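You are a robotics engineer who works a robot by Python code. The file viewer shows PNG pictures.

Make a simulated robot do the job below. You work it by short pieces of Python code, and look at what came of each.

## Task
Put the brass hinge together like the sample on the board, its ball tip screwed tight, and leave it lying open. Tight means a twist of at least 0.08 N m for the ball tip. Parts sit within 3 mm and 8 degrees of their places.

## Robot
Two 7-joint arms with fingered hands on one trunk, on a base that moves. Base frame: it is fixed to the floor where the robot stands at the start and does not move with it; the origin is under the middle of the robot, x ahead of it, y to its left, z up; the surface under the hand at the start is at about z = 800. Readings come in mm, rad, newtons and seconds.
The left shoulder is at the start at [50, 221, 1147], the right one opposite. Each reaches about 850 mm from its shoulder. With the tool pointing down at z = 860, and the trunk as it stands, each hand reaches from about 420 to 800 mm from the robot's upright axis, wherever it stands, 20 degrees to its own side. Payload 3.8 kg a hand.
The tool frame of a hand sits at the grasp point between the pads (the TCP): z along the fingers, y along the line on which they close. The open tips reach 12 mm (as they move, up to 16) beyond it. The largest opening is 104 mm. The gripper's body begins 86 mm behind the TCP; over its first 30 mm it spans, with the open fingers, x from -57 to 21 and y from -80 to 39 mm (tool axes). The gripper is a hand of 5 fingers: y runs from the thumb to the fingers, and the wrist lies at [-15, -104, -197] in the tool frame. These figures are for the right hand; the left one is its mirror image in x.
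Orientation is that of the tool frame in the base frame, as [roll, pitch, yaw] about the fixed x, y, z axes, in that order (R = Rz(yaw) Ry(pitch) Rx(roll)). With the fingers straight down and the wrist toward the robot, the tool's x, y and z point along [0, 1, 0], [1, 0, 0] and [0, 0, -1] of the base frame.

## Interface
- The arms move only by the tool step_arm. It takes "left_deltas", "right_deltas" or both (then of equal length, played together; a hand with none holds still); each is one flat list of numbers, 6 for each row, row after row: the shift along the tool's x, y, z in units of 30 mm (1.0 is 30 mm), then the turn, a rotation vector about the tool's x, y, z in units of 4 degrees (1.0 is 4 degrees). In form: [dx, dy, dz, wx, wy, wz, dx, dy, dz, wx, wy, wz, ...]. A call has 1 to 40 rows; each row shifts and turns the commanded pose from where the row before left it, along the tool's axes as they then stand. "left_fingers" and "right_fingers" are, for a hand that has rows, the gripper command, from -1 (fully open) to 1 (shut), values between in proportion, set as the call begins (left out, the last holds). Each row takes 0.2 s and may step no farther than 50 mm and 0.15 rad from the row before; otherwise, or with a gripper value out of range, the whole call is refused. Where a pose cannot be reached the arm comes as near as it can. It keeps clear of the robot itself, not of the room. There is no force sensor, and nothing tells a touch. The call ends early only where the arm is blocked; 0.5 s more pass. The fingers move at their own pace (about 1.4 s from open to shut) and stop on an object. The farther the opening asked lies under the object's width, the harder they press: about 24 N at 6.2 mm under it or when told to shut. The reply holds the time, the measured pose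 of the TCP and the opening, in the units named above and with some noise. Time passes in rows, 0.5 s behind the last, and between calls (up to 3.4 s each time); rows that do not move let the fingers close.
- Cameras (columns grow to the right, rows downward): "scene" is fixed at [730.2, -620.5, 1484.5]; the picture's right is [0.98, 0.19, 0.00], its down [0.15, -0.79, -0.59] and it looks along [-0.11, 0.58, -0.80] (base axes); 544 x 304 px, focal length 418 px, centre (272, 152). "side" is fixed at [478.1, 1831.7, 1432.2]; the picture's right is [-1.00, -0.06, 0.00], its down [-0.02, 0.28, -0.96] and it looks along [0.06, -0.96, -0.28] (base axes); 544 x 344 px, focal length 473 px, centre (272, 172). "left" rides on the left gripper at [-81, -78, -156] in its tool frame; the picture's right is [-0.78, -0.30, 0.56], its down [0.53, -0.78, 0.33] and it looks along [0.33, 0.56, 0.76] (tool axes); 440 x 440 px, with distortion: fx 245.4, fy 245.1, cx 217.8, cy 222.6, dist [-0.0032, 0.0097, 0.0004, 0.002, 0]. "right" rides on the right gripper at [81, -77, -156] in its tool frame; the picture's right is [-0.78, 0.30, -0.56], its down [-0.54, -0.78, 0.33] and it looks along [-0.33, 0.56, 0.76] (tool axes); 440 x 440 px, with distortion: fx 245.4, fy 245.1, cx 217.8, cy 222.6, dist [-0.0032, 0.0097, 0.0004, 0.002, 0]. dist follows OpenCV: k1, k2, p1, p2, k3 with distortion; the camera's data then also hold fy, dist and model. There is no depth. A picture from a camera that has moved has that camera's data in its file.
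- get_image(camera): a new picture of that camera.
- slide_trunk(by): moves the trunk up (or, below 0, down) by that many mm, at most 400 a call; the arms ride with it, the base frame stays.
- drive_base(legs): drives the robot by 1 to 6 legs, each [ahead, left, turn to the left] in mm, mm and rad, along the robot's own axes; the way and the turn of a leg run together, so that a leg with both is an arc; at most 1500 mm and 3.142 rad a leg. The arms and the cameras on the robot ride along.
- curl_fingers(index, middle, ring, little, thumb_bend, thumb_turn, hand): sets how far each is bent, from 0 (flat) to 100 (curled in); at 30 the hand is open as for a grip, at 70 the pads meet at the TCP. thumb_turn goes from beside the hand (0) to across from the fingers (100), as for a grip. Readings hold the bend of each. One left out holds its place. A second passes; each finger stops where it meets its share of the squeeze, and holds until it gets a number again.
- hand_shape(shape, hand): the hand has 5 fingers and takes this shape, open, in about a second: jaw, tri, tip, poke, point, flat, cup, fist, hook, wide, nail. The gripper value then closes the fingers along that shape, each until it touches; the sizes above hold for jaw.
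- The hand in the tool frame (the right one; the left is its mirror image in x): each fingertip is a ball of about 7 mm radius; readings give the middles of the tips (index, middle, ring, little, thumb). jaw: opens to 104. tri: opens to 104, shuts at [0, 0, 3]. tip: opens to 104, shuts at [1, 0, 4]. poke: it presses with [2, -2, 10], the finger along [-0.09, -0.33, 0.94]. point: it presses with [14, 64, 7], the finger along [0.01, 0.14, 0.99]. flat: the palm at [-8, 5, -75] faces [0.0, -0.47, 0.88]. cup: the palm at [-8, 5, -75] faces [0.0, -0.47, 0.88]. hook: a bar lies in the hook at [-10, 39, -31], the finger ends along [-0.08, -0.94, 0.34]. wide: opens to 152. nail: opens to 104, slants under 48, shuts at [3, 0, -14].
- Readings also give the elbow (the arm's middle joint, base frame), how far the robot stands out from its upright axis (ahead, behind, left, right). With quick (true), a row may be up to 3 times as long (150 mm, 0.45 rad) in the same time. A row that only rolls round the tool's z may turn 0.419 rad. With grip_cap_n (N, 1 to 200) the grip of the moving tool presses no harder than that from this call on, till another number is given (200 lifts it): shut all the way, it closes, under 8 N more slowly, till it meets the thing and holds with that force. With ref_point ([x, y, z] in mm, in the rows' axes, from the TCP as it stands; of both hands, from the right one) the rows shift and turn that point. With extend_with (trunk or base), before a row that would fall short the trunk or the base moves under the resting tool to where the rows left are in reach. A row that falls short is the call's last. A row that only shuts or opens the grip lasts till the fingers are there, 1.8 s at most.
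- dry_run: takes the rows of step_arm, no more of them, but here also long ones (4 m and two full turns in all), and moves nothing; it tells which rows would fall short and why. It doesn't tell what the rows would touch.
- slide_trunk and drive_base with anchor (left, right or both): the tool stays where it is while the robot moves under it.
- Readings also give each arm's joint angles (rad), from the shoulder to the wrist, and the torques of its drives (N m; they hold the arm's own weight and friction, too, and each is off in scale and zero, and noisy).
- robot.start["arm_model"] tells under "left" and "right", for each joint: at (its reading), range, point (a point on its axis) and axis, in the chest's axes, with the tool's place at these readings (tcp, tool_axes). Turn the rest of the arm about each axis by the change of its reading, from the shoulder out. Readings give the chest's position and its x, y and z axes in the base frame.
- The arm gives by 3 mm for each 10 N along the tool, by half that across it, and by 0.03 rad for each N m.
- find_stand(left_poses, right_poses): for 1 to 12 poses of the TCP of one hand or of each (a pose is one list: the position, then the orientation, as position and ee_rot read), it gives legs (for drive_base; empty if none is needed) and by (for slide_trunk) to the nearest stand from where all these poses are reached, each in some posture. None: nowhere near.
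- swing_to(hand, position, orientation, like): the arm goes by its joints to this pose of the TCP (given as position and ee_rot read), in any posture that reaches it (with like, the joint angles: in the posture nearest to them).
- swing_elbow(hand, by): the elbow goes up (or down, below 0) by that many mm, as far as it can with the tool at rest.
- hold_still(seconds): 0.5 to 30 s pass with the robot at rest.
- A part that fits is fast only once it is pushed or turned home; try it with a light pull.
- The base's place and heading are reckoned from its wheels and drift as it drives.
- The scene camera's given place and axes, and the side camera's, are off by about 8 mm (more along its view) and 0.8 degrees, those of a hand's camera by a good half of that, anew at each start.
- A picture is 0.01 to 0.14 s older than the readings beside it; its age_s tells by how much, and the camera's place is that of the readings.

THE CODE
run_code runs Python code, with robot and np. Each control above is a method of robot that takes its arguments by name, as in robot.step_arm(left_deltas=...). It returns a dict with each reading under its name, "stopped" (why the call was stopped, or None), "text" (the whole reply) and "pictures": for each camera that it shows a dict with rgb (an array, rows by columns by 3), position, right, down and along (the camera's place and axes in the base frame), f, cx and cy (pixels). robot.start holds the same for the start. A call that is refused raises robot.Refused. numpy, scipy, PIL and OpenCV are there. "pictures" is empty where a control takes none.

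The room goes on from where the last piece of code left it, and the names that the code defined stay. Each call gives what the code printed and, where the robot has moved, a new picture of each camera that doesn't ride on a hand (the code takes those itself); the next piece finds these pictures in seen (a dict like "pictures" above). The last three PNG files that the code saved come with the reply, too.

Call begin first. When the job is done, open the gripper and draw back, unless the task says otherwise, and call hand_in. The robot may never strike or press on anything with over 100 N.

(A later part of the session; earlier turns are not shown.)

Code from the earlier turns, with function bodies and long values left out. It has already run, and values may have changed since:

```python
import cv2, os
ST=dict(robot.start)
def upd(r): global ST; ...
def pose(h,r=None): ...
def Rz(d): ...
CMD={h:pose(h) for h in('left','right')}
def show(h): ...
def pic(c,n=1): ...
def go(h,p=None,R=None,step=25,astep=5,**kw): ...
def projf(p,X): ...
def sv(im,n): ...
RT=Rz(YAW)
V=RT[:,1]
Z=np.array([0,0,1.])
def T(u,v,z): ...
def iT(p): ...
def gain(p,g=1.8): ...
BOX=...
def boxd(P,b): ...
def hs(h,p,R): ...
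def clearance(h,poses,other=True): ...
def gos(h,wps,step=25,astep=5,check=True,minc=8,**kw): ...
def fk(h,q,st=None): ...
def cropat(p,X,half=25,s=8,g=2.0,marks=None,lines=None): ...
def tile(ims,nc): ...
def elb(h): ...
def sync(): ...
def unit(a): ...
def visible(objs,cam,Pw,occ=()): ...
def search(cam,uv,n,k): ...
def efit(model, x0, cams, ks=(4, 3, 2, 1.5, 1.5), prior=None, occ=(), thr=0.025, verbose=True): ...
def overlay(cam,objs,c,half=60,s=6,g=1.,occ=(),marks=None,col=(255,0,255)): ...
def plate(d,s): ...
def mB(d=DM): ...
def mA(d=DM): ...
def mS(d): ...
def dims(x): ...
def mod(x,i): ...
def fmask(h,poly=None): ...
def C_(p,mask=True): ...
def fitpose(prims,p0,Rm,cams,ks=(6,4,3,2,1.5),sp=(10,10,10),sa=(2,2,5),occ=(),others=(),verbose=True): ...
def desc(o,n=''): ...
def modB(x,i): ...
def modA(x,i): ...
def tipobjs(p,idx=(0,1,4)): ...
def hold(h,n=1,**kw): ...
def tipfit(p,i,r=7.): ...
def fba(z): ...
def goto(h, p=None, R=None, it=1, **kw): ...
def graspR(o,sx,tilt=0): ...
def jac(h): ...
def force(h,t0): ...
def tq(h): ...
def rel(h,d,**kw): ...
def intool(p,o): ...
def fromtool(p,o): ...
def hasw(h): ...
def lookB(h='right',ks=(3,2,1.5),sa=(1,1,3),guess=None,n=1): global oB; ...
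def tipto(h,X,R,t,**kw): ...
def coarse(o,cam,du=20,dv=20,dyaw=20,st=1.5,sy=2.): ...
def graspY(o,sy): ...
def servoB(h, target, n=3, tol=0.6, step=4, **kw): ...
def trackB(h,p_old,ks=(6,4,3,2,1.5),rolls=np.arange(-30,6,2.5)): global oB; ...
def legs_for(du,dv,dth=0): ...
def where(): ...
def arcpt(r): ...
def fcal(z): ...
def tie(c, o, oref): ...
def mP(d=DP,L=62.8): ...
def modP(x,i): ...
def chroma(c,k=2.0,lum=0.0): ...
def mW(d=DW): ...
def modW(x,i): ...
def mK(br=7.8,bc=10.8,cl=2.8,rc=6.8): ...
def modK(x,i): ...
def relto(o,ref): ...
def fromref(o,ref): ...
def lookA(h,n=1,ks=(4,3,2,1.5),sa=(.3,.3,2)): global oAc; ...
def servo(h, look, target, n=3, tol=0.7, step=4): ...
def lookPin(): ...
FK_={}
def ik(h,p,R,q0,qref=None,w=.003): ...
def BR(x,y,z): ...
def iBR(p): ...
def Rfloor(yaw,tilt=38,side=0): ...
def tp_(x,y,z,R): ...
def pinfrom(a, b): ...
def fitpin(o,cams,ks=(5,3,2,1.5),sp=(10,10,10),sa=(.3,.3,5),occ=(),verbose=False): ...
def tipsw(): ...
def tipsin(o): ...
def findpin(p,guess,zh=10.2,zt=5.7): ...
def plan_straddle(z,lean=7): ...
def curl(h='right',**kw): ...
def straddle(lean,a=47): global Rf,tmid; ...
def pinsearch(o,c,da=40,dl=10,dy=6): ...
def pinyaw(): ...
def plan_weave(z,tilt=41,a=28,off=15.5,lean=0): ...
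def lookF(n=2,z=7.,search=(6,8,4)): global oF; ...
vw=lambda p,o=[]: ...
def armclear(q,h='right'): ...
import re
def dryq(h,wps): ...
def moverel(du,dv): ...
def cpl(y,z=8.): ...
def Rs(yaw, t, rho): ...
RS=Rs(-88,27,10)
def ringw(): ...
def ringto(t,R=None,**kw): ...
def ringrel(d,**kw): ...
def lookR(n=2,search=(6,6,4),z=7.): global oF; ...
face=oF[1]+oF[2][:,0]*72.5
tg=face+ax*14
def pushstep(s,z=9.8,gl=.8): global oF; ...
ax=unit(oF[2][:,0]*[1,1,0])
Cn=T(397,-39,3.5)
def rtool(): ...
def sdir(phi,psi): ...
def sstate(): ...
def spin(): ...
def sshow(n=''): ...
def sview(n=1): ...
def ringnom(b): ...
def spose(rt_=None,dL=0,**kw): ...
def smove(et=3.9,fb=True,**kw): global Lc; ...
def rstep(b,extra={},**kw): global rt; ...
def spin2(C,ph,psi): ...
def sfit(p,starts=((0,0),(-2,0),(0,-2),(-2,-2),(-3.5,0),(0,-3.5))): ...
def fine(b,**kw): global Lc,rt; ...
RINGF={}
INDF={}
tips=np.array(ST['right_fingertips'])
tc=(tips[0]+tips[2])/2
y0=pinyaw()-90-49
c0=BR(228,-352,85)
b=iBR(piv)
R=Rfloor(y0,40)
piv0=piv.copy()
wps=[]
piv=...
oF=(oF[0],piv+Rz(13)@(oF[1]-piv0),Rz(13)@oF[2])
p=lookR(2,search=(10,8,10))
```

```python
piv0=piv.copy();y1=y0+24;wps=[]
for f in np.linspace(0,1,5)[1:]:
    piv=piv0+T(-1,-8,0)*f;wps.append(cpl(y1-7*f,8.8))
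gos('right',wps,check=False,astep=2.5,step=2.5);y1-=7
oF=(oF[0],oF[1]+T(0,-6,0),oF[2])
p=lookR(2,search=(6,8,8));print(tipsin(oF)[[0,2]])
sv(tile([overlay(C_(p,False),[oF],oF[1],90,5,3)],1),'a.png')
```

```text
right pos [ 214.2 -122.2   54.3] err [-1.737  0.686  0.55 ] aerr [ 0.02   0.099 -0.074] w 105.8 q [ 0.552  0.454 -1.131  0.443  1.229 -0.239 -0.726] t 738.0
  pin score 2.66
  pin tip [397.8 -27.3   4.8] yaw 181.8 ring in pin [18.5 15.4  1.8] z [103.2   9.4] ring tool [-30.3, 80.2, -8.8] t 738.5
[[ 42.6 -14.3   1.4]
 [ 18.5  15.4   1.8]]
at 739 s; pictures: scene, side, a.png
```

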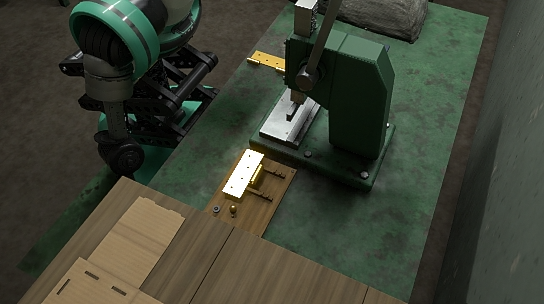

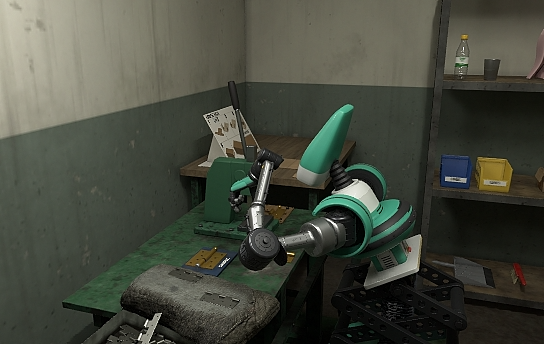

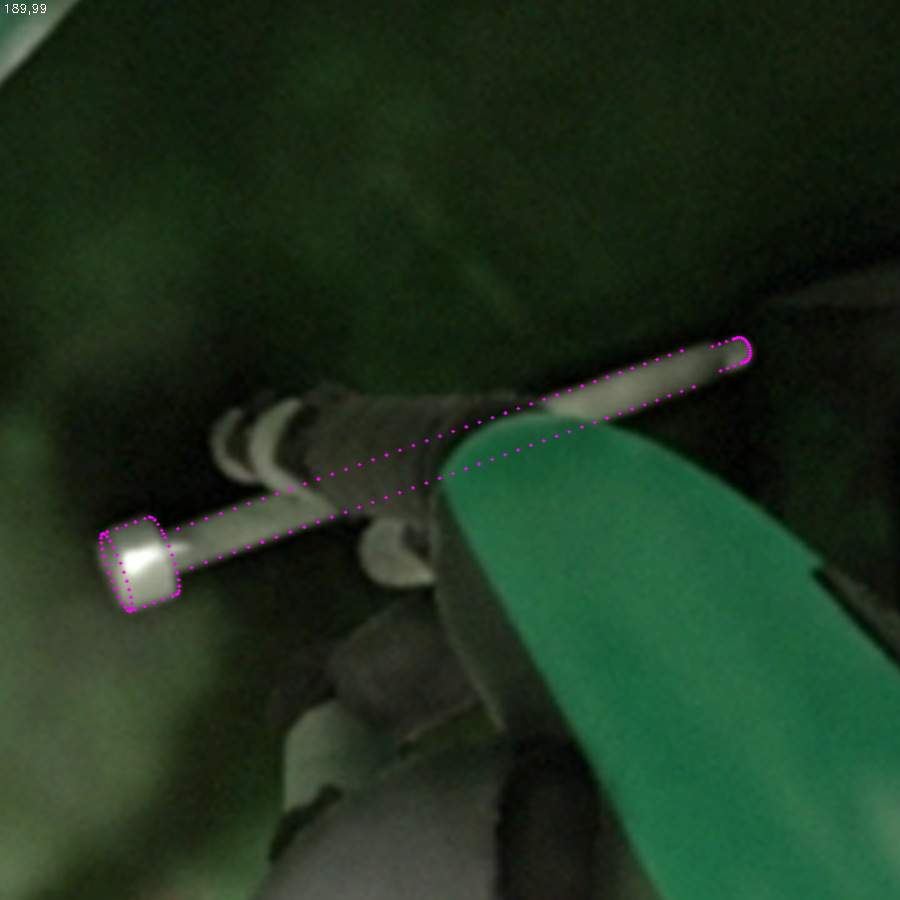

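```python
gos('right',[cpl(y1,20),cpl(y1,75)],check=False,step=10)
upd(robot.curl_fingers(hand='right',index=0,middle=0,ring=26,little=100,thumb_bend=68));upd(robot.hold_still(seconds=4.5))
print(ST['right_bend'],ST['right_fingertips']);tr=np.array([-28.3,65.3,-1.4])
for b in(72,74,76,78,82,84): FK_[b]=[INDF[b],list(np.array(FK_[70][1])+(np.array(FK_[80][1])-FK_[70][1])*(b-70)/10),RINGF[b],FK_[80][3],FK_[80][4]]
for b,v in{72:[-26.6,2.9,-3.2],74:[-26.3,-1.3,-7.1],76:[-26,-5.4,-10.9],78:[-25.7,-8.6,-15.2],80:[-25.3,-11.3,-20],82:[-25,-14,-24.6],84:[-24.7,-15.8,-28.7]}.items(): FK_[b][2]=v
FKb=sorted(FK_)
Cn=T(397.5,-27.3,3.5);Lc=143
b0=ST['robot x, y, heading'];B0=np.array([b0[0],b0[1],0]);print(iT(B0))
fin=dict(ph=26,t=8,rho=-10,psi=-2,yaw=-99)
print(clearance('right',[spose(ringnom(79),**fin)]))
c0=BR(228,-352,85)
pre=[(c0-Rfloor(yw,35)@tr,Rfloor(yw,35)) for yw in np.linspace(y1,-98,7)]
for bu,bv in[(25,315),(35,305),(35,315),(45,305),(45,315),(55,315),(55,325),(65,325)]:
    sh=B0-T(bu,bv,0);R=Rs(-98,27,10)
    st=[(T(241,-32,z)-R@tr+sh,R) for z in(45,9)]
    f=spose(ringnom(79),**fin);m=spose(ringnom(70),ph=23,t=12,rho=-3,psi=-2,yaw=-100)
    sp=np.array([150,-221,869.]);d=[]
    for p_,R_ in(st[1],(f[0]+sh,f[1])):
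        w=p_+R_@np.array([-15,-104,-197.]);d.append(round(np.linalg.norm(w-fk('right',ST['right_joint angles'])[2][1]),1))
    print(bu,bv,dryq('right',pre+st+[(m[0]+sh,m[1]),(f[0]+sh,f[1])]),d)
```

```text
right pos [ 216.7 -122.3  122.1] err [0.763 0.586 2.15 ] aerr [-0.041 -0.051  0.041] w 105.7 q [ 0.389  0.831 -1.082  1.148  0.592 -0.442  0.019] t 740.7
[1.0, 7.0, 26.0, 100.0, 42.0, 97.0] [[11.8, 95.7, -25.0], [-10.9, 96.6, -12.8], [-27.4, 64.3, -1.0], [-36.3, -10.5, -67.5], [5.8, -10.4, 3.4]]
[ 63.525 318.908   0.   ]
(np.float64(12.4), 'leg', 'sphere', 1, 'row', 0)
25 315 ('11', 'row 11: the arm is stretched; short by 8.0 mm and 0.052 rad') [np.float64(615.3), np.float64(636.6)]
35 305 ('9, 11', "row 9: the arm would meet the robot's body; short by 8.0 mm and 0.0 rad") [np.float64(613.8), np.float64(633.5)]
35 315 ('11', 'row 11: the arm is stretched; short by 7.0 mm and 0.035 rad') [np.float64(614.7), np.float64(634.4)]
45 305 ('9, 11', "row 9: the arm would meet the robot's body; short by 31.0 mm and 0.0 rad") [np.float64(613.3), np.float64(631.4)]
45 315 ('11', 'row 11: the arm is stretched; short by 5.0 mm and 0.035 rad') [np.float64(614.3), np.float64(632.3)]
55 315 ('9, 11', "row 9: the arm would meet the robot's body; short by 17.0 mm and 0.0 rad") [np.float64(614.1), np.float64(630.4)]
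55 325 ('11', 'row 11: the arm is stretched; short by 4.0 mm and 0.017 rad') [np.float64(615.2), np.float64(631.5)]
65 325 ('11', 'row 11: the arm is stretched; short by 3.0 mm and 0.017 rad') [np.float64(615.1), np.float64(629.7)]
at 746 s; pictures: scene, side
```

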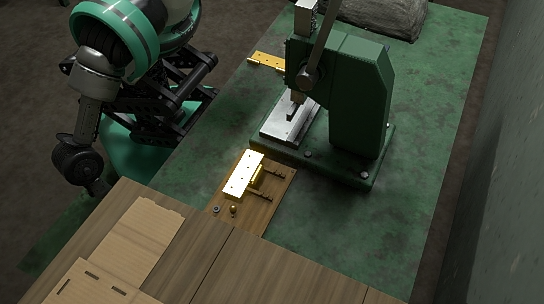

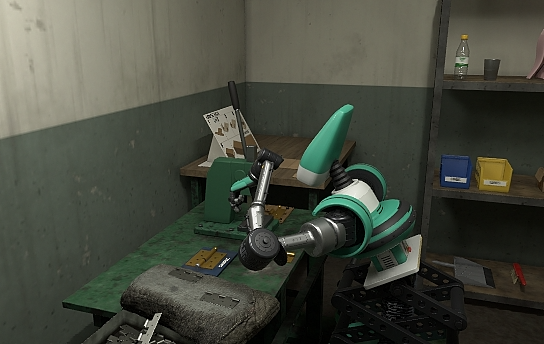

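```python
shl=iT(fk('right',ST['right_joint angles'])[2][1])-iT(B0)
import itertools
def evalcfg(b,base,**cfg):
    p_,R_=spose(ringnom(b),**cfg);w=iT(p_+R_@np.array([-15,-104,-197.]));d=np.linalg.norm(w-shl-np.array([*base,0]))
    C,rr=hs('right',p_,R_);cl=(boxd(iT(C),BOX['leg'])-rr).min()
    a=-R_.T@sdir(cfg['ph'],cfg['psi']);r=ringnom(b);s=r+a*(3-r[0])/a[0]
    return d,cl,a,s
for b in(70,76,80):
    best=[]
    for ph_,t_,rho_,psi_,off in itertools.product(np.arange(18,36,1.5),(4,8,12,16,20),(0,-4,-8,-12,-16,-20),(-12,-6,0),(-12,-8,-4)):
        d,cl,a,s=evalcfg(b,(50,319),ph=ph_,t=t_,rho=rho_,psi=psi_,yaw=-90+psi_+off)
        if d<619 and cl>6 and a[1]<-.04: best.append((round(a[2]+.7*a[1],3),ph_,t_,rho_,psi_,off,round(d,1),round(cl,1),a.round(2),s.round(1)))
    best.sort(key=lambda x:x[0]);print(b)
    for x in best[:5]: print('  ',x)
```

```text
70
   (np.float64(0.146), np.float64(22.5), 12, -12, 0, -8, np.float64(618.7), np.float64(11.9), array([ 0.97, -0.09,  0.21]), array([3. , 5.1, 7.1]))
   (np.float64(0.154), np.float64(25.5), 8, -12, 0, -12, np.float64(618.0), np.float64(13.3), array([ 0.95, -0.15,  0.26]), array([3. , 3. , 8.9]))
   (np.float64(0.158), np.float64(27.0), 12, -16, -6, -8, np.float64(618.6), np.float64(7.4), array([ 0.97, -0.08,  0.21]), array([3. , 5.2, 7.3]))
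   (np.float64(0.158), np.float64(27.0), 12, -16, 0, -8, np.float64(617.6), np.float64(10.5), array([ 0.97, -0.08,  0.21]), array([3. , 5.2, 7.3]))
   (np.float64(0.163), np.float64(19.5), 12, -8, 0, -8, np.float64(618.6), np.float64(13.4), array([ 0.97, -0.09,  0.22]), array([3. , 5.1, 7.6]))
76
   (np.float64(0.297), np.float64(34.5), 4, -12, 0, -12, np.float64(618.3), np.float64(13.4), array([ 0.91, -0.14,  0.4 ]), array([  3. , -10. ,   1.8]))
   (np.float64(0.299), np.float64(31.5), 8, -12, -6, -8, np.float64(618.8), np.float64(10.6), array([ 0.93, -0.07,  0.35]), array([ 3. , -7.6, -0.1]))
   (np.float64(0.299), np.float64(31.5), 8, -12, 0, -8, np.float64(617.8), np.float64(12.9), array([ 0.93, -0.07,  0.35]), array([ 3. , -7.6, -0.1]))
   (np.float64(0.309), np.float64(31.5), 4, -8, -6, -12, np.float64(618.7), np.float64(13.6), array([ 0.9 , -0.15,  0.41]), array([  3. , -10.2,   2.4]))
   (np.float64(0.309), np.float64(31.5), 4, -8, 0, -12, np.float64(617.5), np.float64(15.3), array([ 0.9 , -0.15,  0.41]), array([  3. , -10.2,   2.4]))
80
   (np.float64(0.396), np.float64(33.0), 8, -8, 0, -8, np.float64(618.4), np.float64(9.9), array([ 0.9 , -0.06,  0.44]), array([  3. , -13.1,  -6.3]))
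   (np.float64(0.423), np.float64(34.5), 8, -8, -12, -8, np.float64(617.5), np.float64(6.7), array([ 0.89, -0.05,  0.46]), array([  3. , -12.9,  -5.4]))
   (np.float64(0.423), np.float64(34.5), 8, -8, -6, -8, np.float64(616.4), np.float64(8.5), array([ 0.89, -0.05,  0.46]), array([  3. , -12.9,  -5.4]))
   (np.float64(0.423), np.float64(34.5), 8, -8, 0, -8, np.float64(615.8), np.float64(9.9), array([ 0.89, -0.05,  0.46]), array([  3. , -12.9,  -5.4]))
   (np.float64(0.425), np.float64(34.5), 4, -4, -12, -12, np.float64(618.6), np.float64(10.3), array([ 0.84, -0.14,  0.52]), array([  3. , -15.8,  -2.6]))
at 746 s; pictures: none, as the robot has not moved
```

```python
SCH=np.array([[26,20,24,-3,-12],[40,21,20,-5,-11],[55,22.5,16,-7,-10],[70,25.5,12,-10,-8.5],[73,28.5,10,-11,-8],[76,31.8,8,-12,-8],[78,33,8,-10.5,-8],[80,34,8,-9,-8]],float)
def sch(b,psi=0):
    v=[np.interp(b,SCH[:,0],SCH[:,i]) for i in range(1,5)];return dict(ph=v[0],t=v[1],rho=v[2],psi=psi,yaw=-90+psi+v[3])
gos('right',pre,25,6);elb('right')
moverel(48-iT(B0)[0],321-iT(B0)[1])
RS=Rs(-100,27,10)
face=oF[1]+oF[2][:,0]*72.5;ax=unit(oF[2][:,0]*[1,1,0]);tg=face+ax*14;tg[2]=28
pl=[spose(ringnom(b),**sch(b)) for b in(26,33,40,48,55,62,70,73,76,78,80)]
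print(dryq('right',[(tg-RS@tr,RS),(tg-Z*19-RS@tr,RS)]+pl),clearance('right',pl))
ringto(tg+Z*20,RS,check=True);ringto(tg,RS,check=True,step=8);show('right')
p=lookR(3,search=(12,12,6))
sv(tile([overlay(C_(p,False),[oF],oF[1],90,5,2.5),cv2.resize(gain(p,2.2)['rgb'],None,fx=2,fy=2,interpolation=cv2.INTER_CUBIC)],2),'a.png')
```

```text
Traceback (most recent call last):
  File "code114", line 5, in <module>
    gos('right',pre,25,6);elb('right')
    ~~~^^^^^^^^^^^^^^^^^^
  File "code13", line 30, in gos
    if c[0]<minc: raise Exception('clearance %s'%(c,))
                  ^^^^^^^^^^^^^^^^^^^^^^^^^^^^^^^^^^^^
Exception: clearance (np.float64(-11.7), 'leg', 'sphere', 1, 'row', 24)
at 746 s; pictures: none, as the robot has not moved
```

```python
moverel(48-iT(B0)[0],321-iT(B0)[1])
c0=BR(198,-368,85)
pre=[(c0-Rfloor(yw,35)@tr,Rfloor(yw,35)) for yw in np.linspace(y1,-98,7)]
gos('right',pre,25,6);elb('right')
RS=Rs(-100,27,10)
face=oF[1]+oF[2][:,0]*72.5;ax=unit(oF[2][:,0]*[1,1,0]);tg=face+ax*14;tg[2]=28
pl=[spose(ringnom(b),**sch(b)) for b in(26,33,40,48,55,62,70,73,76,78,80)]
print(dryq('right',[(tg-RS@tr,RS),(tg-Z*19-RS@tr,RS)]+pl),clearance('right',pl))
ringto(tg+Z*20,RS,check=True);ringto(tg,RS,check=True,step=8);show('right')
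p=lookR(3,search=(12,12,6))
sv(tile([overlay(C_(p,False),[oF],oF[1],90,5,2.5),cv2.resize(gain(p,2.2)['rgb'],None,fx=2,fy=2,interpolation=cv2.INTER_CUBIC)],2),'a.png')
```

```text
base [ 50.3 326.9   0. ] -15.18
right pos [274.7 -65.5 120.3] err [-0.47  -0.108 -1.008] aerr [ 0.294 -0.001 -0.148] w 91.6 q [ 0.     0.25   0.044  1.204  0.33  -0.696  1.545] t 753.4
right shoulder [201. 104. 869.] elbow [ 81.  31. 611.] wrist [264. -18. 342.] arm clearance (83.3, 'leg')
ok (np.float64(9.6), 'leg', 'sphere', 1, 'row', 10)
right pos [270.8 -50.3  60.3] err [ 0.055 -0.231 -0.581] aerr [-0.044 -0.009  0.242] w 91.6 q [ 0.162  0.068  0.138  0.782 -0.283 -0.267  1.925] t 756.2
  pin score 4.17
  pin tip [395.8 -26.    4.8] yaw 181.6 ring in pin [84.1  1.4 18. ] z [28.4 27.7] ring tool [-27.4, 64.3, -1.0] t 756.7
at 757 s; pictures: scene, side, a.png
```

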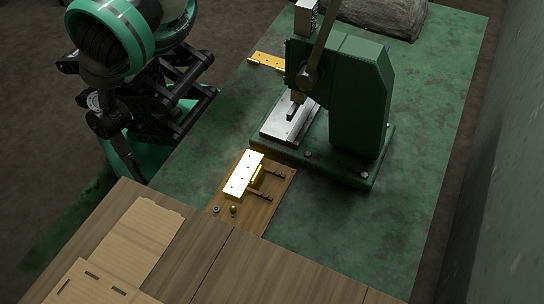

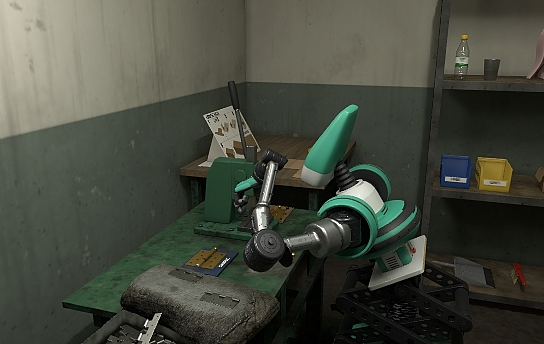

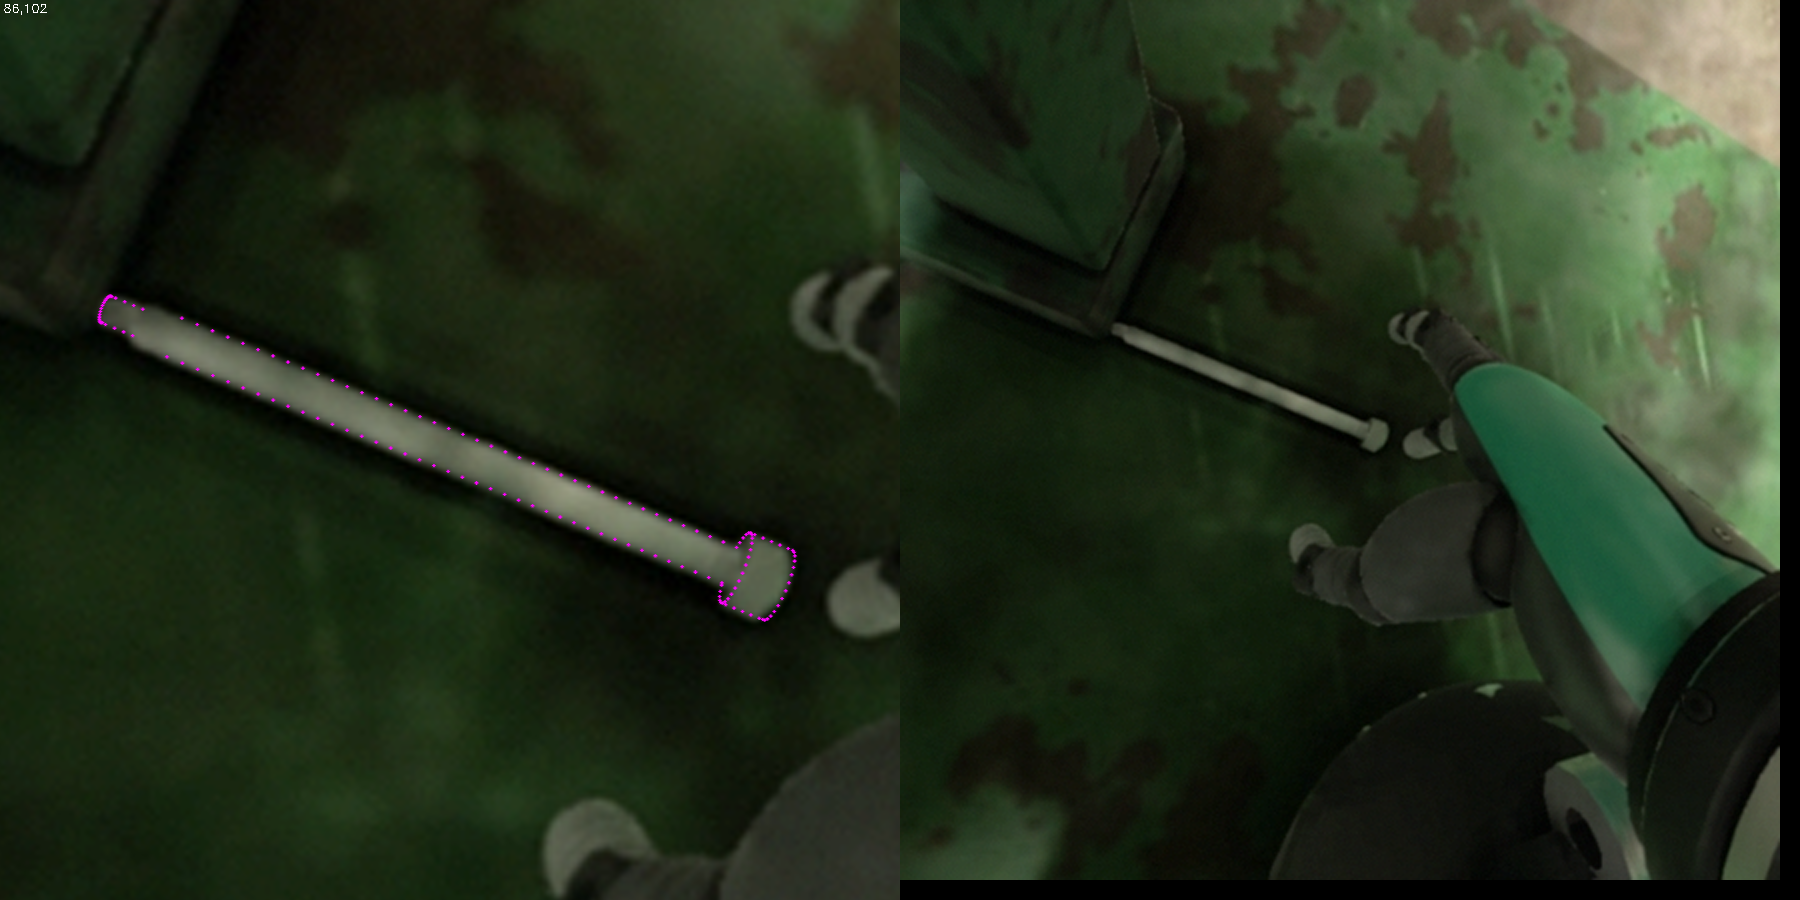

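```python
ax=unit(oF[2][:,0]*[1,1,0]);lat=np.cross(Z,ax)
ringrel(-Z*17.5-lat*2,step=5);p=lookR();show('right')
for i in range(2):
    r=tipsin(oF)[2];d=-lat*(r[1]+1.5)*.8+Z*(9-ringw()[2])*.7-ax*max(0,r[0]-81.5)
    ringrel(d,step=3);p=lookR(search=(4,3,2));print('   err',iT(pose('right')[0]-CMD['right'][0]).round(1))
ims=[overlay(C_(p,False),[oF],oF[1]+oF[2][:,0]*10,90,4,2.5)]
for s in(3,2.5):
    ringrel(-ax*s,step=2);p=lookR(search=(4,3,2));print('   err',iT(pose('right')[0]-CMD['right'][0]).round(1),'ring',iT(ringw()).round(1));ims.append(overlay(C_(p,False),[oF],oF[1]+oF[2][:,0]*10,90,4,2.5))
sv(tile(ims,3),'a.png')
```

```text
pin score 4.23
  pin tip [397.7 -25.2   4.8] yaw 181.3 ring in pin [85.2  0.7  1.5] z [11.8 11.2] ring tool [-27.4, 64.3, -1.0] t 758.3
right pos [271.1 -48.2  43.9] err [-0.11  -0.077  0.519] aerr [ 0.082 -0.004  0.319] w 91.6 q [ 0.291  0.042  0.25   0.548 -0.443 -0.15   1.962] t 758.3
  pin score 3.93
  pin tip [395.8 -26.1   4.8] yaw 181.3 ring in pin [78.6 -1.   0.4] z [10.6  9.9] ring tool [-27.4, 64.3, -1.0] t 759.5
   err [ 0.9 -0.8  0.7]
  pin score 3.85
  pin tip [395.7 -25.4   4.7] yaw 181.7 ring in pin [80.1 -1.5  0.4] z [10.6 10. ] ring tool [-27.4, 64.3, -1.0] t 760.5
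   err [-0.6 -1.1  1.5]
  pin score 3.74
  pin tip [397.2 -25.3   4.7] yaw 181.4 ring in pin [78.7 -2.3 -0.9] z [9.3 8.7] ring tool [-27.4, 64.3, -1.0] t 761.9
   err [-0.7  0.3  0.2] ring [248.8 -26.8   8.7]
  pin score 3.47
  pin tip [396.  -25.5   4.8] yaw 181.4 ring in pin [75.3 -0.   1.7] z [10.7 11.1] ring tool [-26.8, 64.8, -2.4] t 763.2
   err [-0.7 -1.1  1.3] ring [251.1 -29.1  11.1]
at 763 s; pictures: scene, side
```

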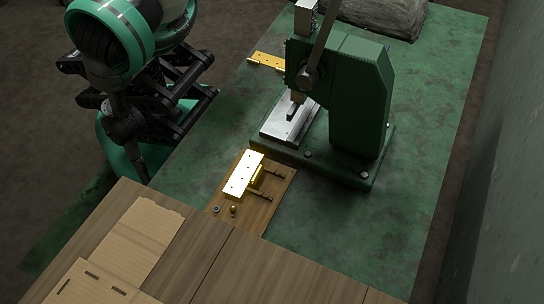

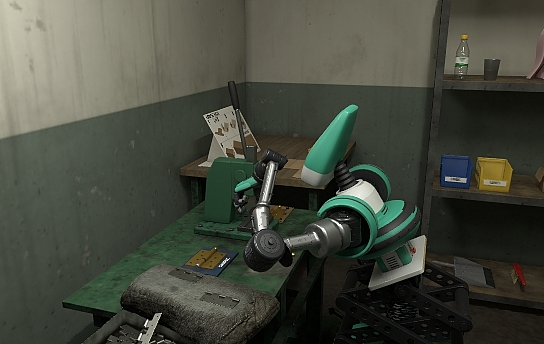

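```python
p=lookR(3,search=None)
sv(tile([overlay(C_(p,False),[oF],oF[1]+oF[2][:,0]*10,90,4,2.5),cropat(p,ringw()-oF[2][:,0]*12,36,10,3.0,marks=list(tipsw()))],2),'a.png')
```

```text
pin tip [394.9 -25.9   4.7] yaw 181.4 ring in pin [76.3 -1.3 -0.7] z [9.7 8.8] ring tool [-28.8, 65.0, -1.4] t 763.9
at 764 s; pictures: scene, side, a.png
```

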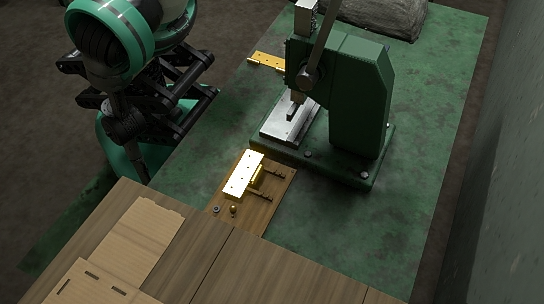

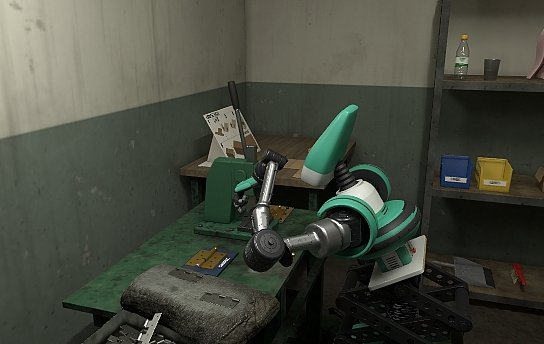

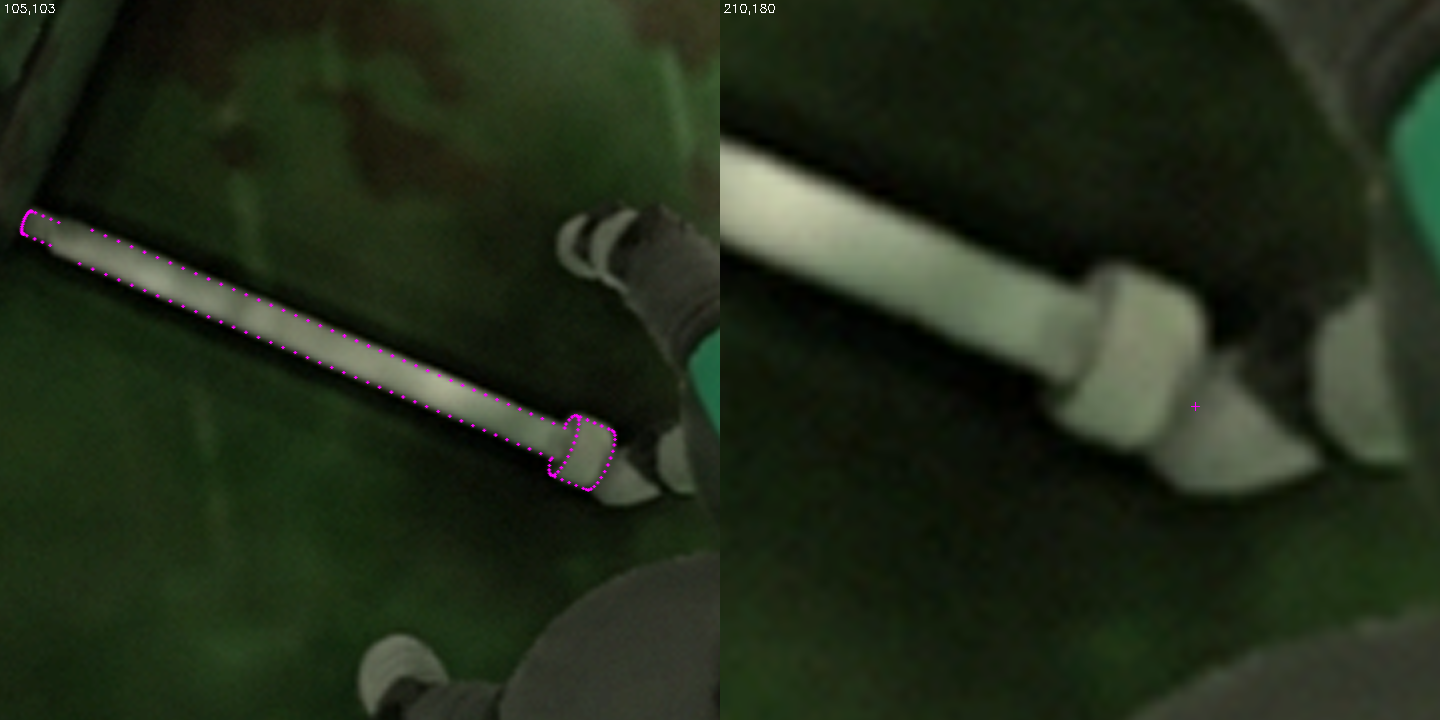

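```python
Cn=T(396.5,-25.6,3.5);rt=np.array([-28.2,64.8,-1.5])
def sfit1(n=1):
    p=pic('right',n);p['tp'],p['tR']=pose('right');p['h']='right';p['tips']=np.array(ST['right_fingertips']);c=C_(p,False)
    L,ph,ps_,e=sstate();best=None
    import io,contextlib
    for d in(0,-1.8,1.8,-3.4):
        f=lambda y,_:[spin2(Cn+RT@y[:3],ph+y[3],ps_+d+y[4])]
        buf=io.StringIO()
        with contextlib.redirect_stdout(buf): y=efit(f,np.zeros(5),[c],ks=(4,3,2,1.5),prior=lambda y:y/np.array([1.5,2.5,.5,.4,4]))
        m=re.search(r'med ([\d.]+) inl ([\d.]+)',buf.getvalue());sc=float(m.group(2))-float(m.group(1))*.3
        if best is None or sc>best[0]: best=(sc,f(y,0)[0],y)
    o=best[1];P_,R_=pose('right');a=-R_.T@o[2][:,0];hc=R_.T@(o[1]+o[2][:,0]*67.6-P_);s=hc+a*(3-hc[0])/a[0]
    print('     fit %.2f ring in pin'%best[0],tipsin(o)[2],'a',a.round(2),'head',hc.round(1),'shaft at x=3',s.round(1))
    return o,overlay(C_(p,False),[o],o[1]+o[2][:,0]*40,55,5,2.8)
Lc=np.linalg.norm(CMD['right'][0]+CMD['right'][1]@rt-Cn);L,ph,ps_,e=sstate();print(Lc,L,ph,ps_,e)
ringrel(-ax*3.5,step=2);sshow();Lc-=3.5
if sstate()[3]<3: ringrel(-ax*1.2,step=2);sshow();Lc-=1.2
SS=dict(ph=ph,psi=ps_,t=27,rho=10,yaw=-100)
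def smove(et=4.3,fb=True,**kw):
    global Lc
    SS.update(kw);ps=spose();c=clearance('right',[ps])
    if c[0]<3 and c[1]!='floor': raise Exception(str(c))
    go('right',*ps,step=3.5,astep=1.8,check=False,quiet=True);sshow('  ')
    L,_,_,e=sstate()
    if e<1 and Lc+e<141.5: raise Exception('lost')
    if fb: Lc+=np.clip((e-et)*.5,-1,.7)
ims=[];g=sch(26)
try:
    for f in(.15,.35,.57,.78,1):
        smove(ph=ph+(g['ph']-ph)*f,t=27+(g['t']-27)*f,rho=10+(g['rho']-10)*f,psi=ps_*(1-f),yaw=-100+(g['yaw']+100)*f)
        if f in(.35,1): o,im=sfit1();ims.append(im)
finally:
    sv(tile(ims+[sview()],3),'a.png');print(Lc)
```

```text
145.73238786458046 147.71658404969995 2.0418732189569107 1.0042148053581703 1.3444565117511578
 L 146.4 phi 2.4 psi 1.2 e 3.1 ring z 9.6 [-28.8  65.   -1.4] 26.0 t 764.8
   L 146.0 phi 5.1 psi 1.1 e 3.6 ring z 16.5 [-26.7  66.8  -3.2] 25.0 t 765.7
   L 146.4 phi 8.7 psi 0.7 e 3.9 ring z 25.6 [-27.9  65.1  -2. ] 27.0 t 766.9
     fit 0.62 ring in pin [76.2  9.2  0.2] a [ 0.96 -0.02  0.26] head [-20.8  56.8   4.4] shaft at x=3 [ 3.  56.4 10.9]
   L 148.4 phi 12.1 psi 0.4 e 5.0 ring z 34.5 [-29.1  65.   -1.4] 26.0 t 768.1
   L 146.3 phi 15.8 psi 0.2 e 2.4 ring z 43.3 [-29.1  65.   -1.4] 26.0 t 769.0
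   L 147.1 phi 19.1 psi 0.3 e 4.4 ring z 51.7 [-29.1  65.   -1.4] 26.0 t 769.9
     fit 0.70 ring in pin [76.9  7.8 -0. ] a [ 0.95 -0.03  0.31] head [-21.5  57.7   4.6] shaft at x=3 [ 3.  57.  12.6]
141.13162888641244
at 770 s; pictures: scene, side, a.png
```

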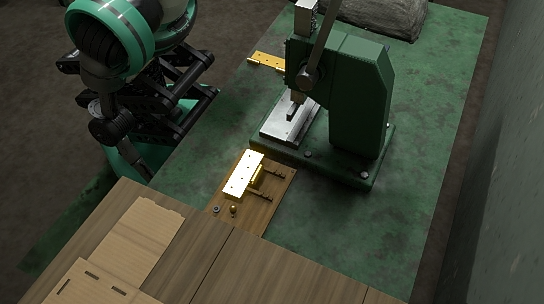

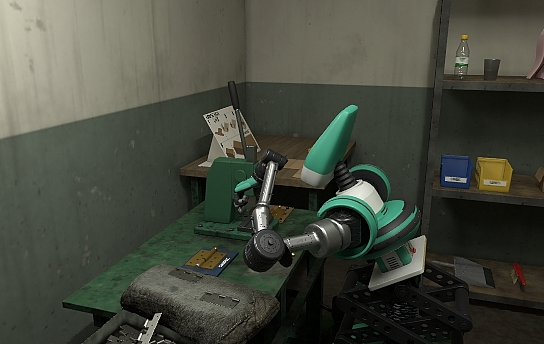

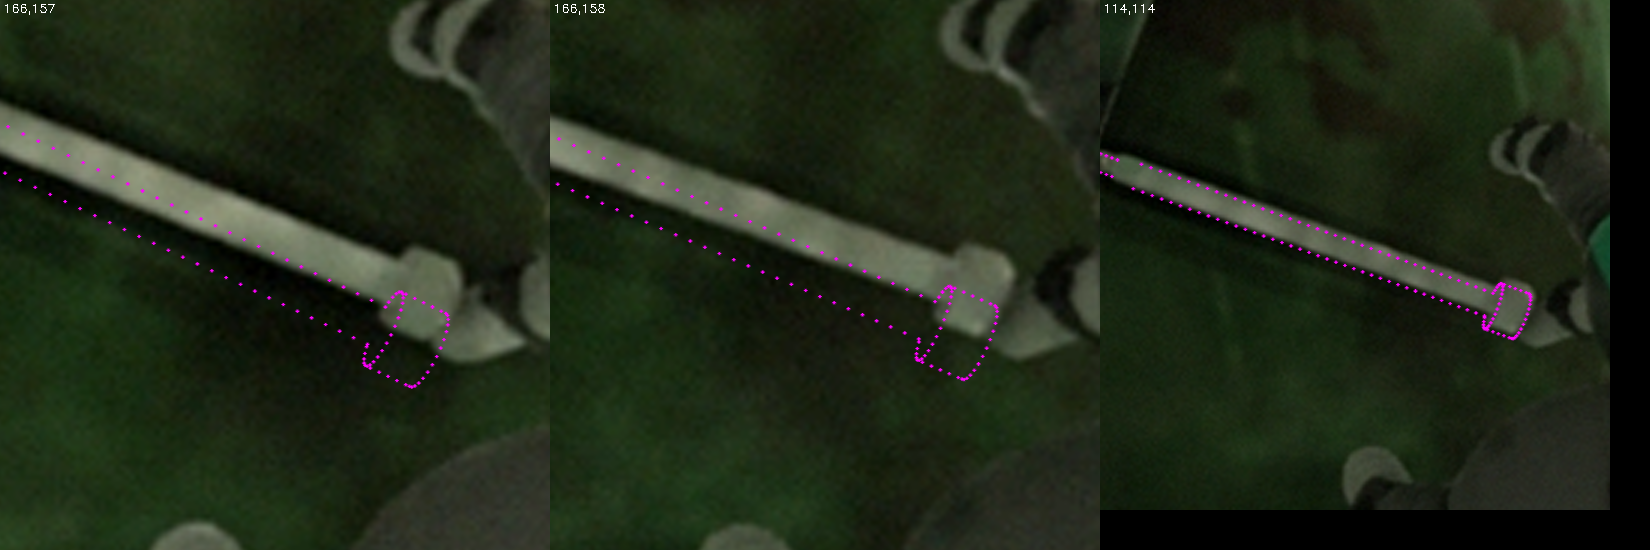

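```python
def sfit1(n=1):
    p=pic('right',n);p['tp'],p['tR']=pose('right');p['h']='right';p['tips']=np.array(ST['right_fingertips']);c=C_(p,False)
    g=cv2.GaussianBlur(c['rgb'].astype(np.float32)[...,[0,2]].mean(2),(0,0),.7)
    L,ph,ps_,e=sstate();best=(-1e9,)
    aa=np.arange(-55,45,3.)
    for dv in np.arange(-6,6.1,.75):
        for d in np.arange(-4.5,4.6,.15):
            o=spin2(Cn+V*dv,ph,ps_+d);X=o[1]+aa[:,None]*o[2][:,0];n_=np.cross(o[2][:,0],X-c['position']);n_/=np.linalg.norm(n_,axis=1)[:,None]
            Q=np.concatenate([X+n_*k for k in(-3,3,-5.2,5.2)]);uv=projf(c,Q).astype(np.float32);s=np.sqrt(cv2.remap(g,uv[None,:,0],uv[None,:,1],cv2.INTER_LINEAR)[0]).reshape(4,-1).mean(1)
            sc=s[0]+s[1]-s[2]-s[3]
            if sc>best[0]: best=(sc,o,dv)
    o=best[1];P_,R_=pose('right');a=-R_.T@o[2][:,0];hc=R_.T@(o[1]+o[2][:,0]*67.6-P_);s=hc+a*(3-hc[0])/a[0]
    print('     fit %.2f dv %.1f ring in pin'%(best[0],best[2]),tipsin(o)[2],'a',a.round(2),'head',hc.round(1),'shaft at x=3',s.round(1))
    return o,overlay(C_(p,False),[o],o[1]+o[2][:,0]*40,55,5,2.8)
def rstep(b,extra={},**kw):
    global rt
    new=ringnom(b);a=CMD['right'][1].T@unit(ringw()-Cn);dl=(new-rt)@a
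    if dl>.5: go('right',*spose(dL=-min(dl,2)),step=3,check=False,quiet=True)
    upd(robot.curl_fingers(hand='right',ring=b,**extra));sshow('curl %.1f dl %.1f'%(b,dl))
    bb=ST['right_bend'][2];rt=(ringnom(bb)+np.array([ringnom(bb)[0],*rtool()[1:]]))/2
    smove(**{**sch(bb),**kw})
o,im=sfit1();ims=[im]
try:
    for b in(33,40,47,54):
        rstep(b);o,im=sfit1();ims.append(im)
        if abs(tipsin(o)[2][1])>5.5: print('off centre');break
finally:
    sv(tile(ims,3),'a.png');print(Lc)
```

```text
fit 5.84 dv 0.0 ring in pin [77.3 -2.5  0. ] a [ 0.94 -0.1   0.34] head [-19.4  66.3   0.9] shaft at x=3 [ 3. 64.  9.]
curl 33.0 dl -1.7 L 146.7 phi 20.3 psi -4.7 e 4.4 ring z 54.5 [-29.7  54.5   1. ] 33.0 t 771.2
   L 149.1 phi 20.1 psi -1.0 e 5.3 ring z 54.7 [-30.   54.    1.1] 34.0 t 772.2
     fit 5.96 dv -1.5 ring in pin [79.3 -1.5 -0. ] a [ 0.95 -0.07  0.32] head [-18.6  54.6   4.3] shaft at x=3 [ 3.  53.1 11.5]
curl 40.0 dl 0.4 L 148.2 phi 21.2 psi -2.8 e 5.5 ring z 57.0 [-29.   48.9   0.7] 38.0 t 773.2
   L 148.1 phi 19.9 psi -0.5 e 5.2 ring z 54.0 [-29.   48.9   0.7] 38.0 t 773.9
     fit 5.67 dv -0.8 ring in pin [78.3 -1.5 -0. ] a [ 0.95 -0.08  0.3 ] head [-18.6  49.4   3.4] shaft at x=3 [ 3.  47.5 10.2]
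curl 47.0 dl -1.2 L 148.4 phi 21.6 psi -4.8 e 5.7 ring z 58.2 [-29.1  37.6   0.6] 46.0 t 774.8
   L 148.5 phi 21.3 psi -2.3 e 4.8 ring z 57.5 [-29.2  35.1   0.9] 49.0 t 775.9
     fit 5.91 dv 0.8 ring in pin [78.7 -1.4  0. ] a [ 0.95 -0.07  0.29] head [-18.4  35.7   3.7] shaft at x=3 [ 3.  34.2 10.3]
curl 54.0 dl -0.9 L 148.6 phi 23.2 psi -6.6 e 5.4 ring z 62.1 [-28.4  22.2  -0.7] 59.0 t 776.8
   L 148.0 phi 22.8 psi 0.8 e 4.7 ring z 60.8 [-27.1  23.4  -1.1] 59.0 t 778.2
     fit 5.93 dv 0.0 ring in pin [78.2  1.8  0. ] a [ 0.96 -0.09  0.28] head [-17.3  20.8   2.4] shaft at x=3 [ 3.  18.8  8.3]
142.5492730629096
at 778 s; pictures: scene, side, a.png
```

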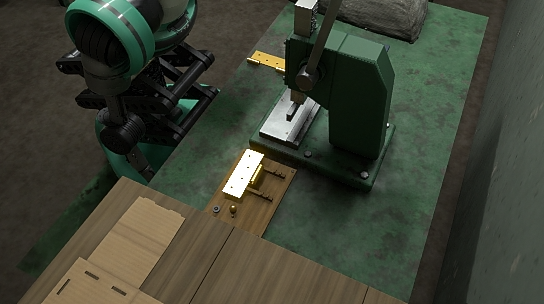

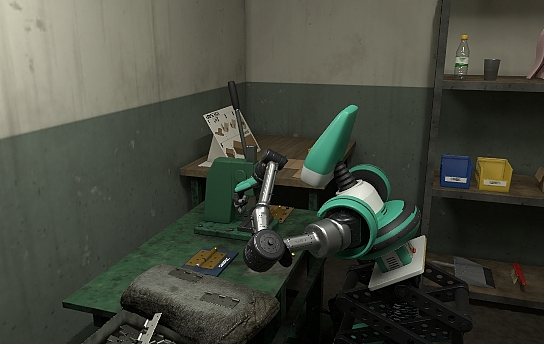

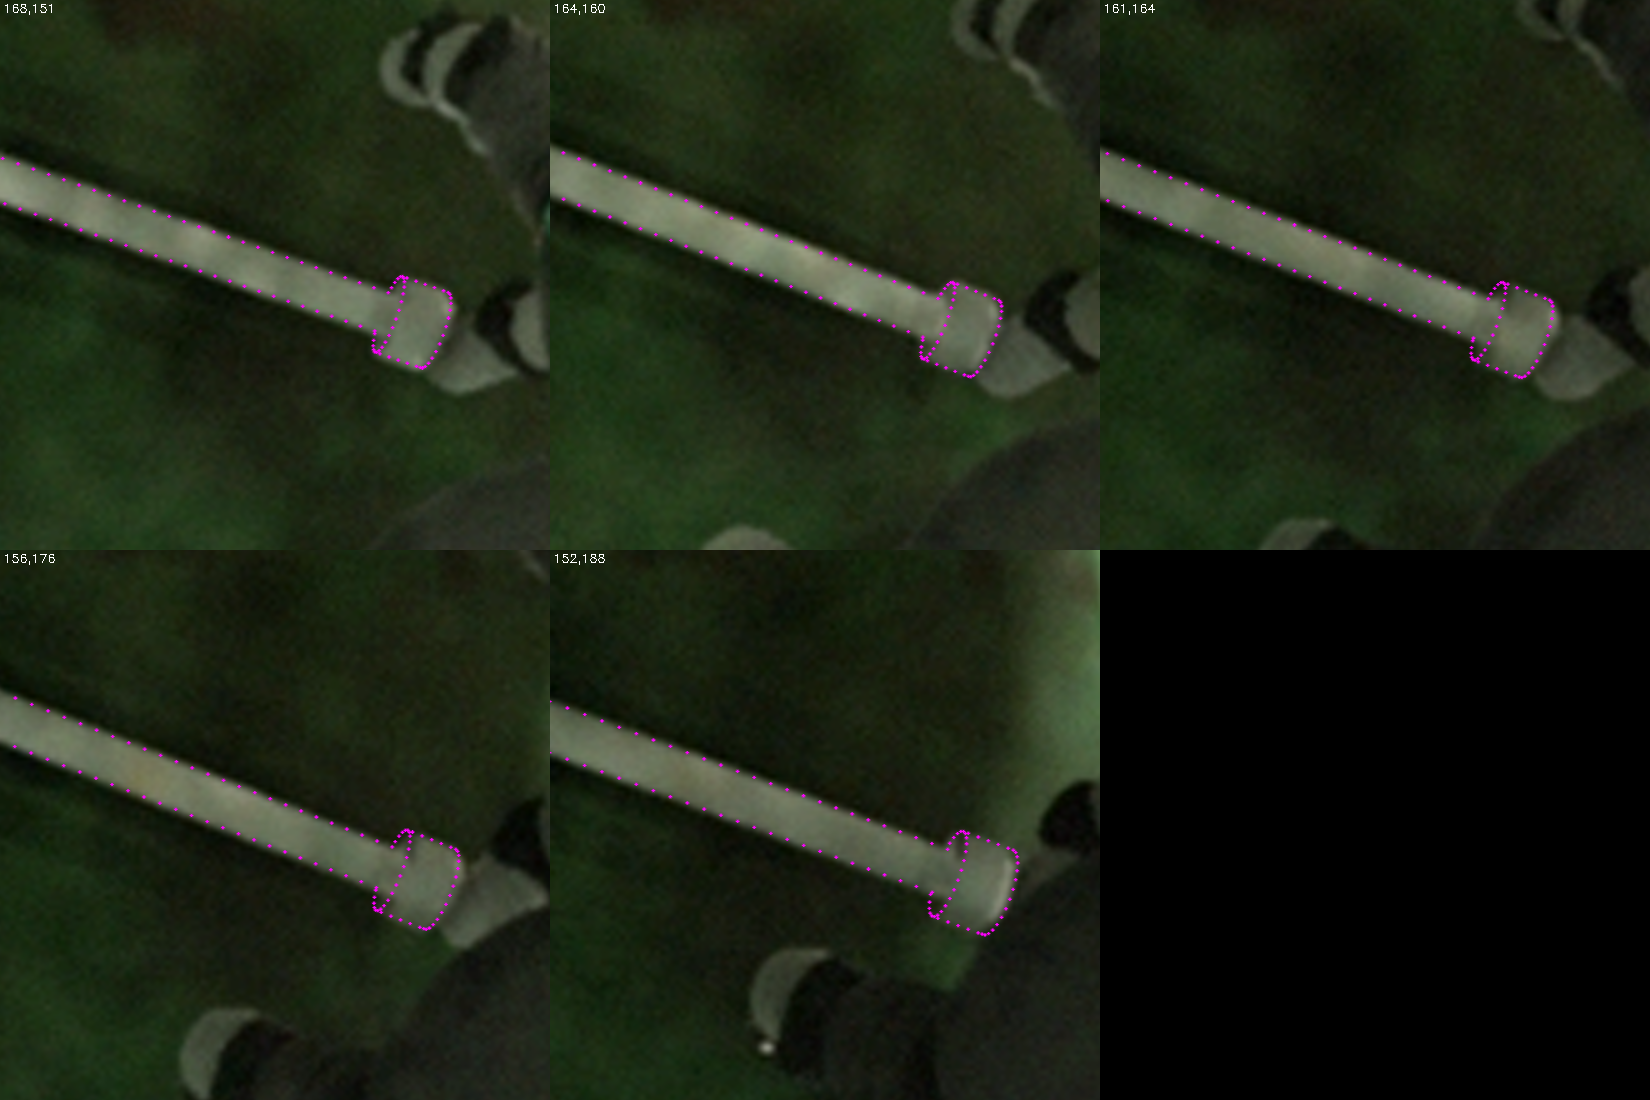

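```python
upd(robot.curl_fingers(hand='right',thumb_bend=47,index=38,middle=38));sshow('thumb')
ims=[]
try:
    for b in(64,68,70,72):
        rstep(b);o,im=sfit1();ims.append(im)
        if abs(tipsin(o)[2][1])>5.5: print('off centre');break
finally:
    sv(tile(ims,2),'a.png');print(Lc,ST['right_fingertips'])
```

```text
thumb L 148.0 phi 22.8 psi 0.8 e 4.7 ring z 60.9 [-27.1  23.4  -1.1] 59.0 t 779.5
curl 64.0 dl -0.8 L 149.0 phi 22.3 psi -1.9 e 4.2 ring z 60.1 [-29.9  17.8   1.5] 62.0 t 780.4
   L 148.5 phi 23.3 psi -0.7 e 2.9 ring z 62.2 [-29.9  17.8   1.5] 62.0 t 781.1
     fit 5.93 dv -0.8 ring in pin [78.7 -0.  -0. ] a [ 0.96 -0.07  0.28] head [-19.2  17.1   4.6] shaft at x=3 [ 3.  15.5 11. ]
curl 68.0 dl -0.5 L 147.1 phi 24.3 psi -3.4 e 3.2 ring z 63.9 [-28.3  10.5   1. ] 67.0 t 781.9
   L 146.9 phi 24.2 psi -0.4 e 3.3 ring z 63.6 [-28.3  10.5   1. ] 67.0 t 782.7
     fit 6.08 dv 0.0 ring in pin [77.1  1.1  0. ] a [ 0.96 -0.07  0.27] head [-19.3   8.8   3.8] shaft at x=3 [3.  7.1 9.9]
curl 70.0 dl -0.3 L 147.6 phi 22.7 psi 1.7 e 3.2 ring z 60.4 [-29.2  16.3   3. ] 61.0 t 783.9
   L 146.7 phi 23.0 psi -3.7 e 2.9 ring z 60.8 [-30.   10.6   3.1] 65.0 t 784.8
     fit 5.71 dv 0.8 ring in pin [76.9  0.4  0. ] a [ 0.96 -0.03  0.26] head [-21.1  10.    5.7] shaft at x=3 [ 3.   9.3 12.2]
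curl 72.0 dl 0.9 L 147.3 phi 24.9 psi -5.7 e 6.6 ring z 65.5 [-27.    3.6  -1.2] 71.0 t 786.4
   L 146.9 phi 25.5 psi -0.2 e 5.8 ring z 66.7 [-27.    3.6  -1.2] 71.0 t 787.6
     fit 6.44 dv 0.0 ring in pin [77.1  1.4  0. ] a [ 0.96 -0.07  0.26] head [-18.    1.6   1.6] shaft at x=3 [3.  0.1 7.4]
141.34531245887132 [[6.1, 48.6, 4.1], [-10.8, 48.7, 4.1], [-27.0, 3.6, -1.2], [-36.3, -10.5, -67.5], [3.8, -39.3, 3.5]]
at 788 s; pictures: scene, side, a.png
```

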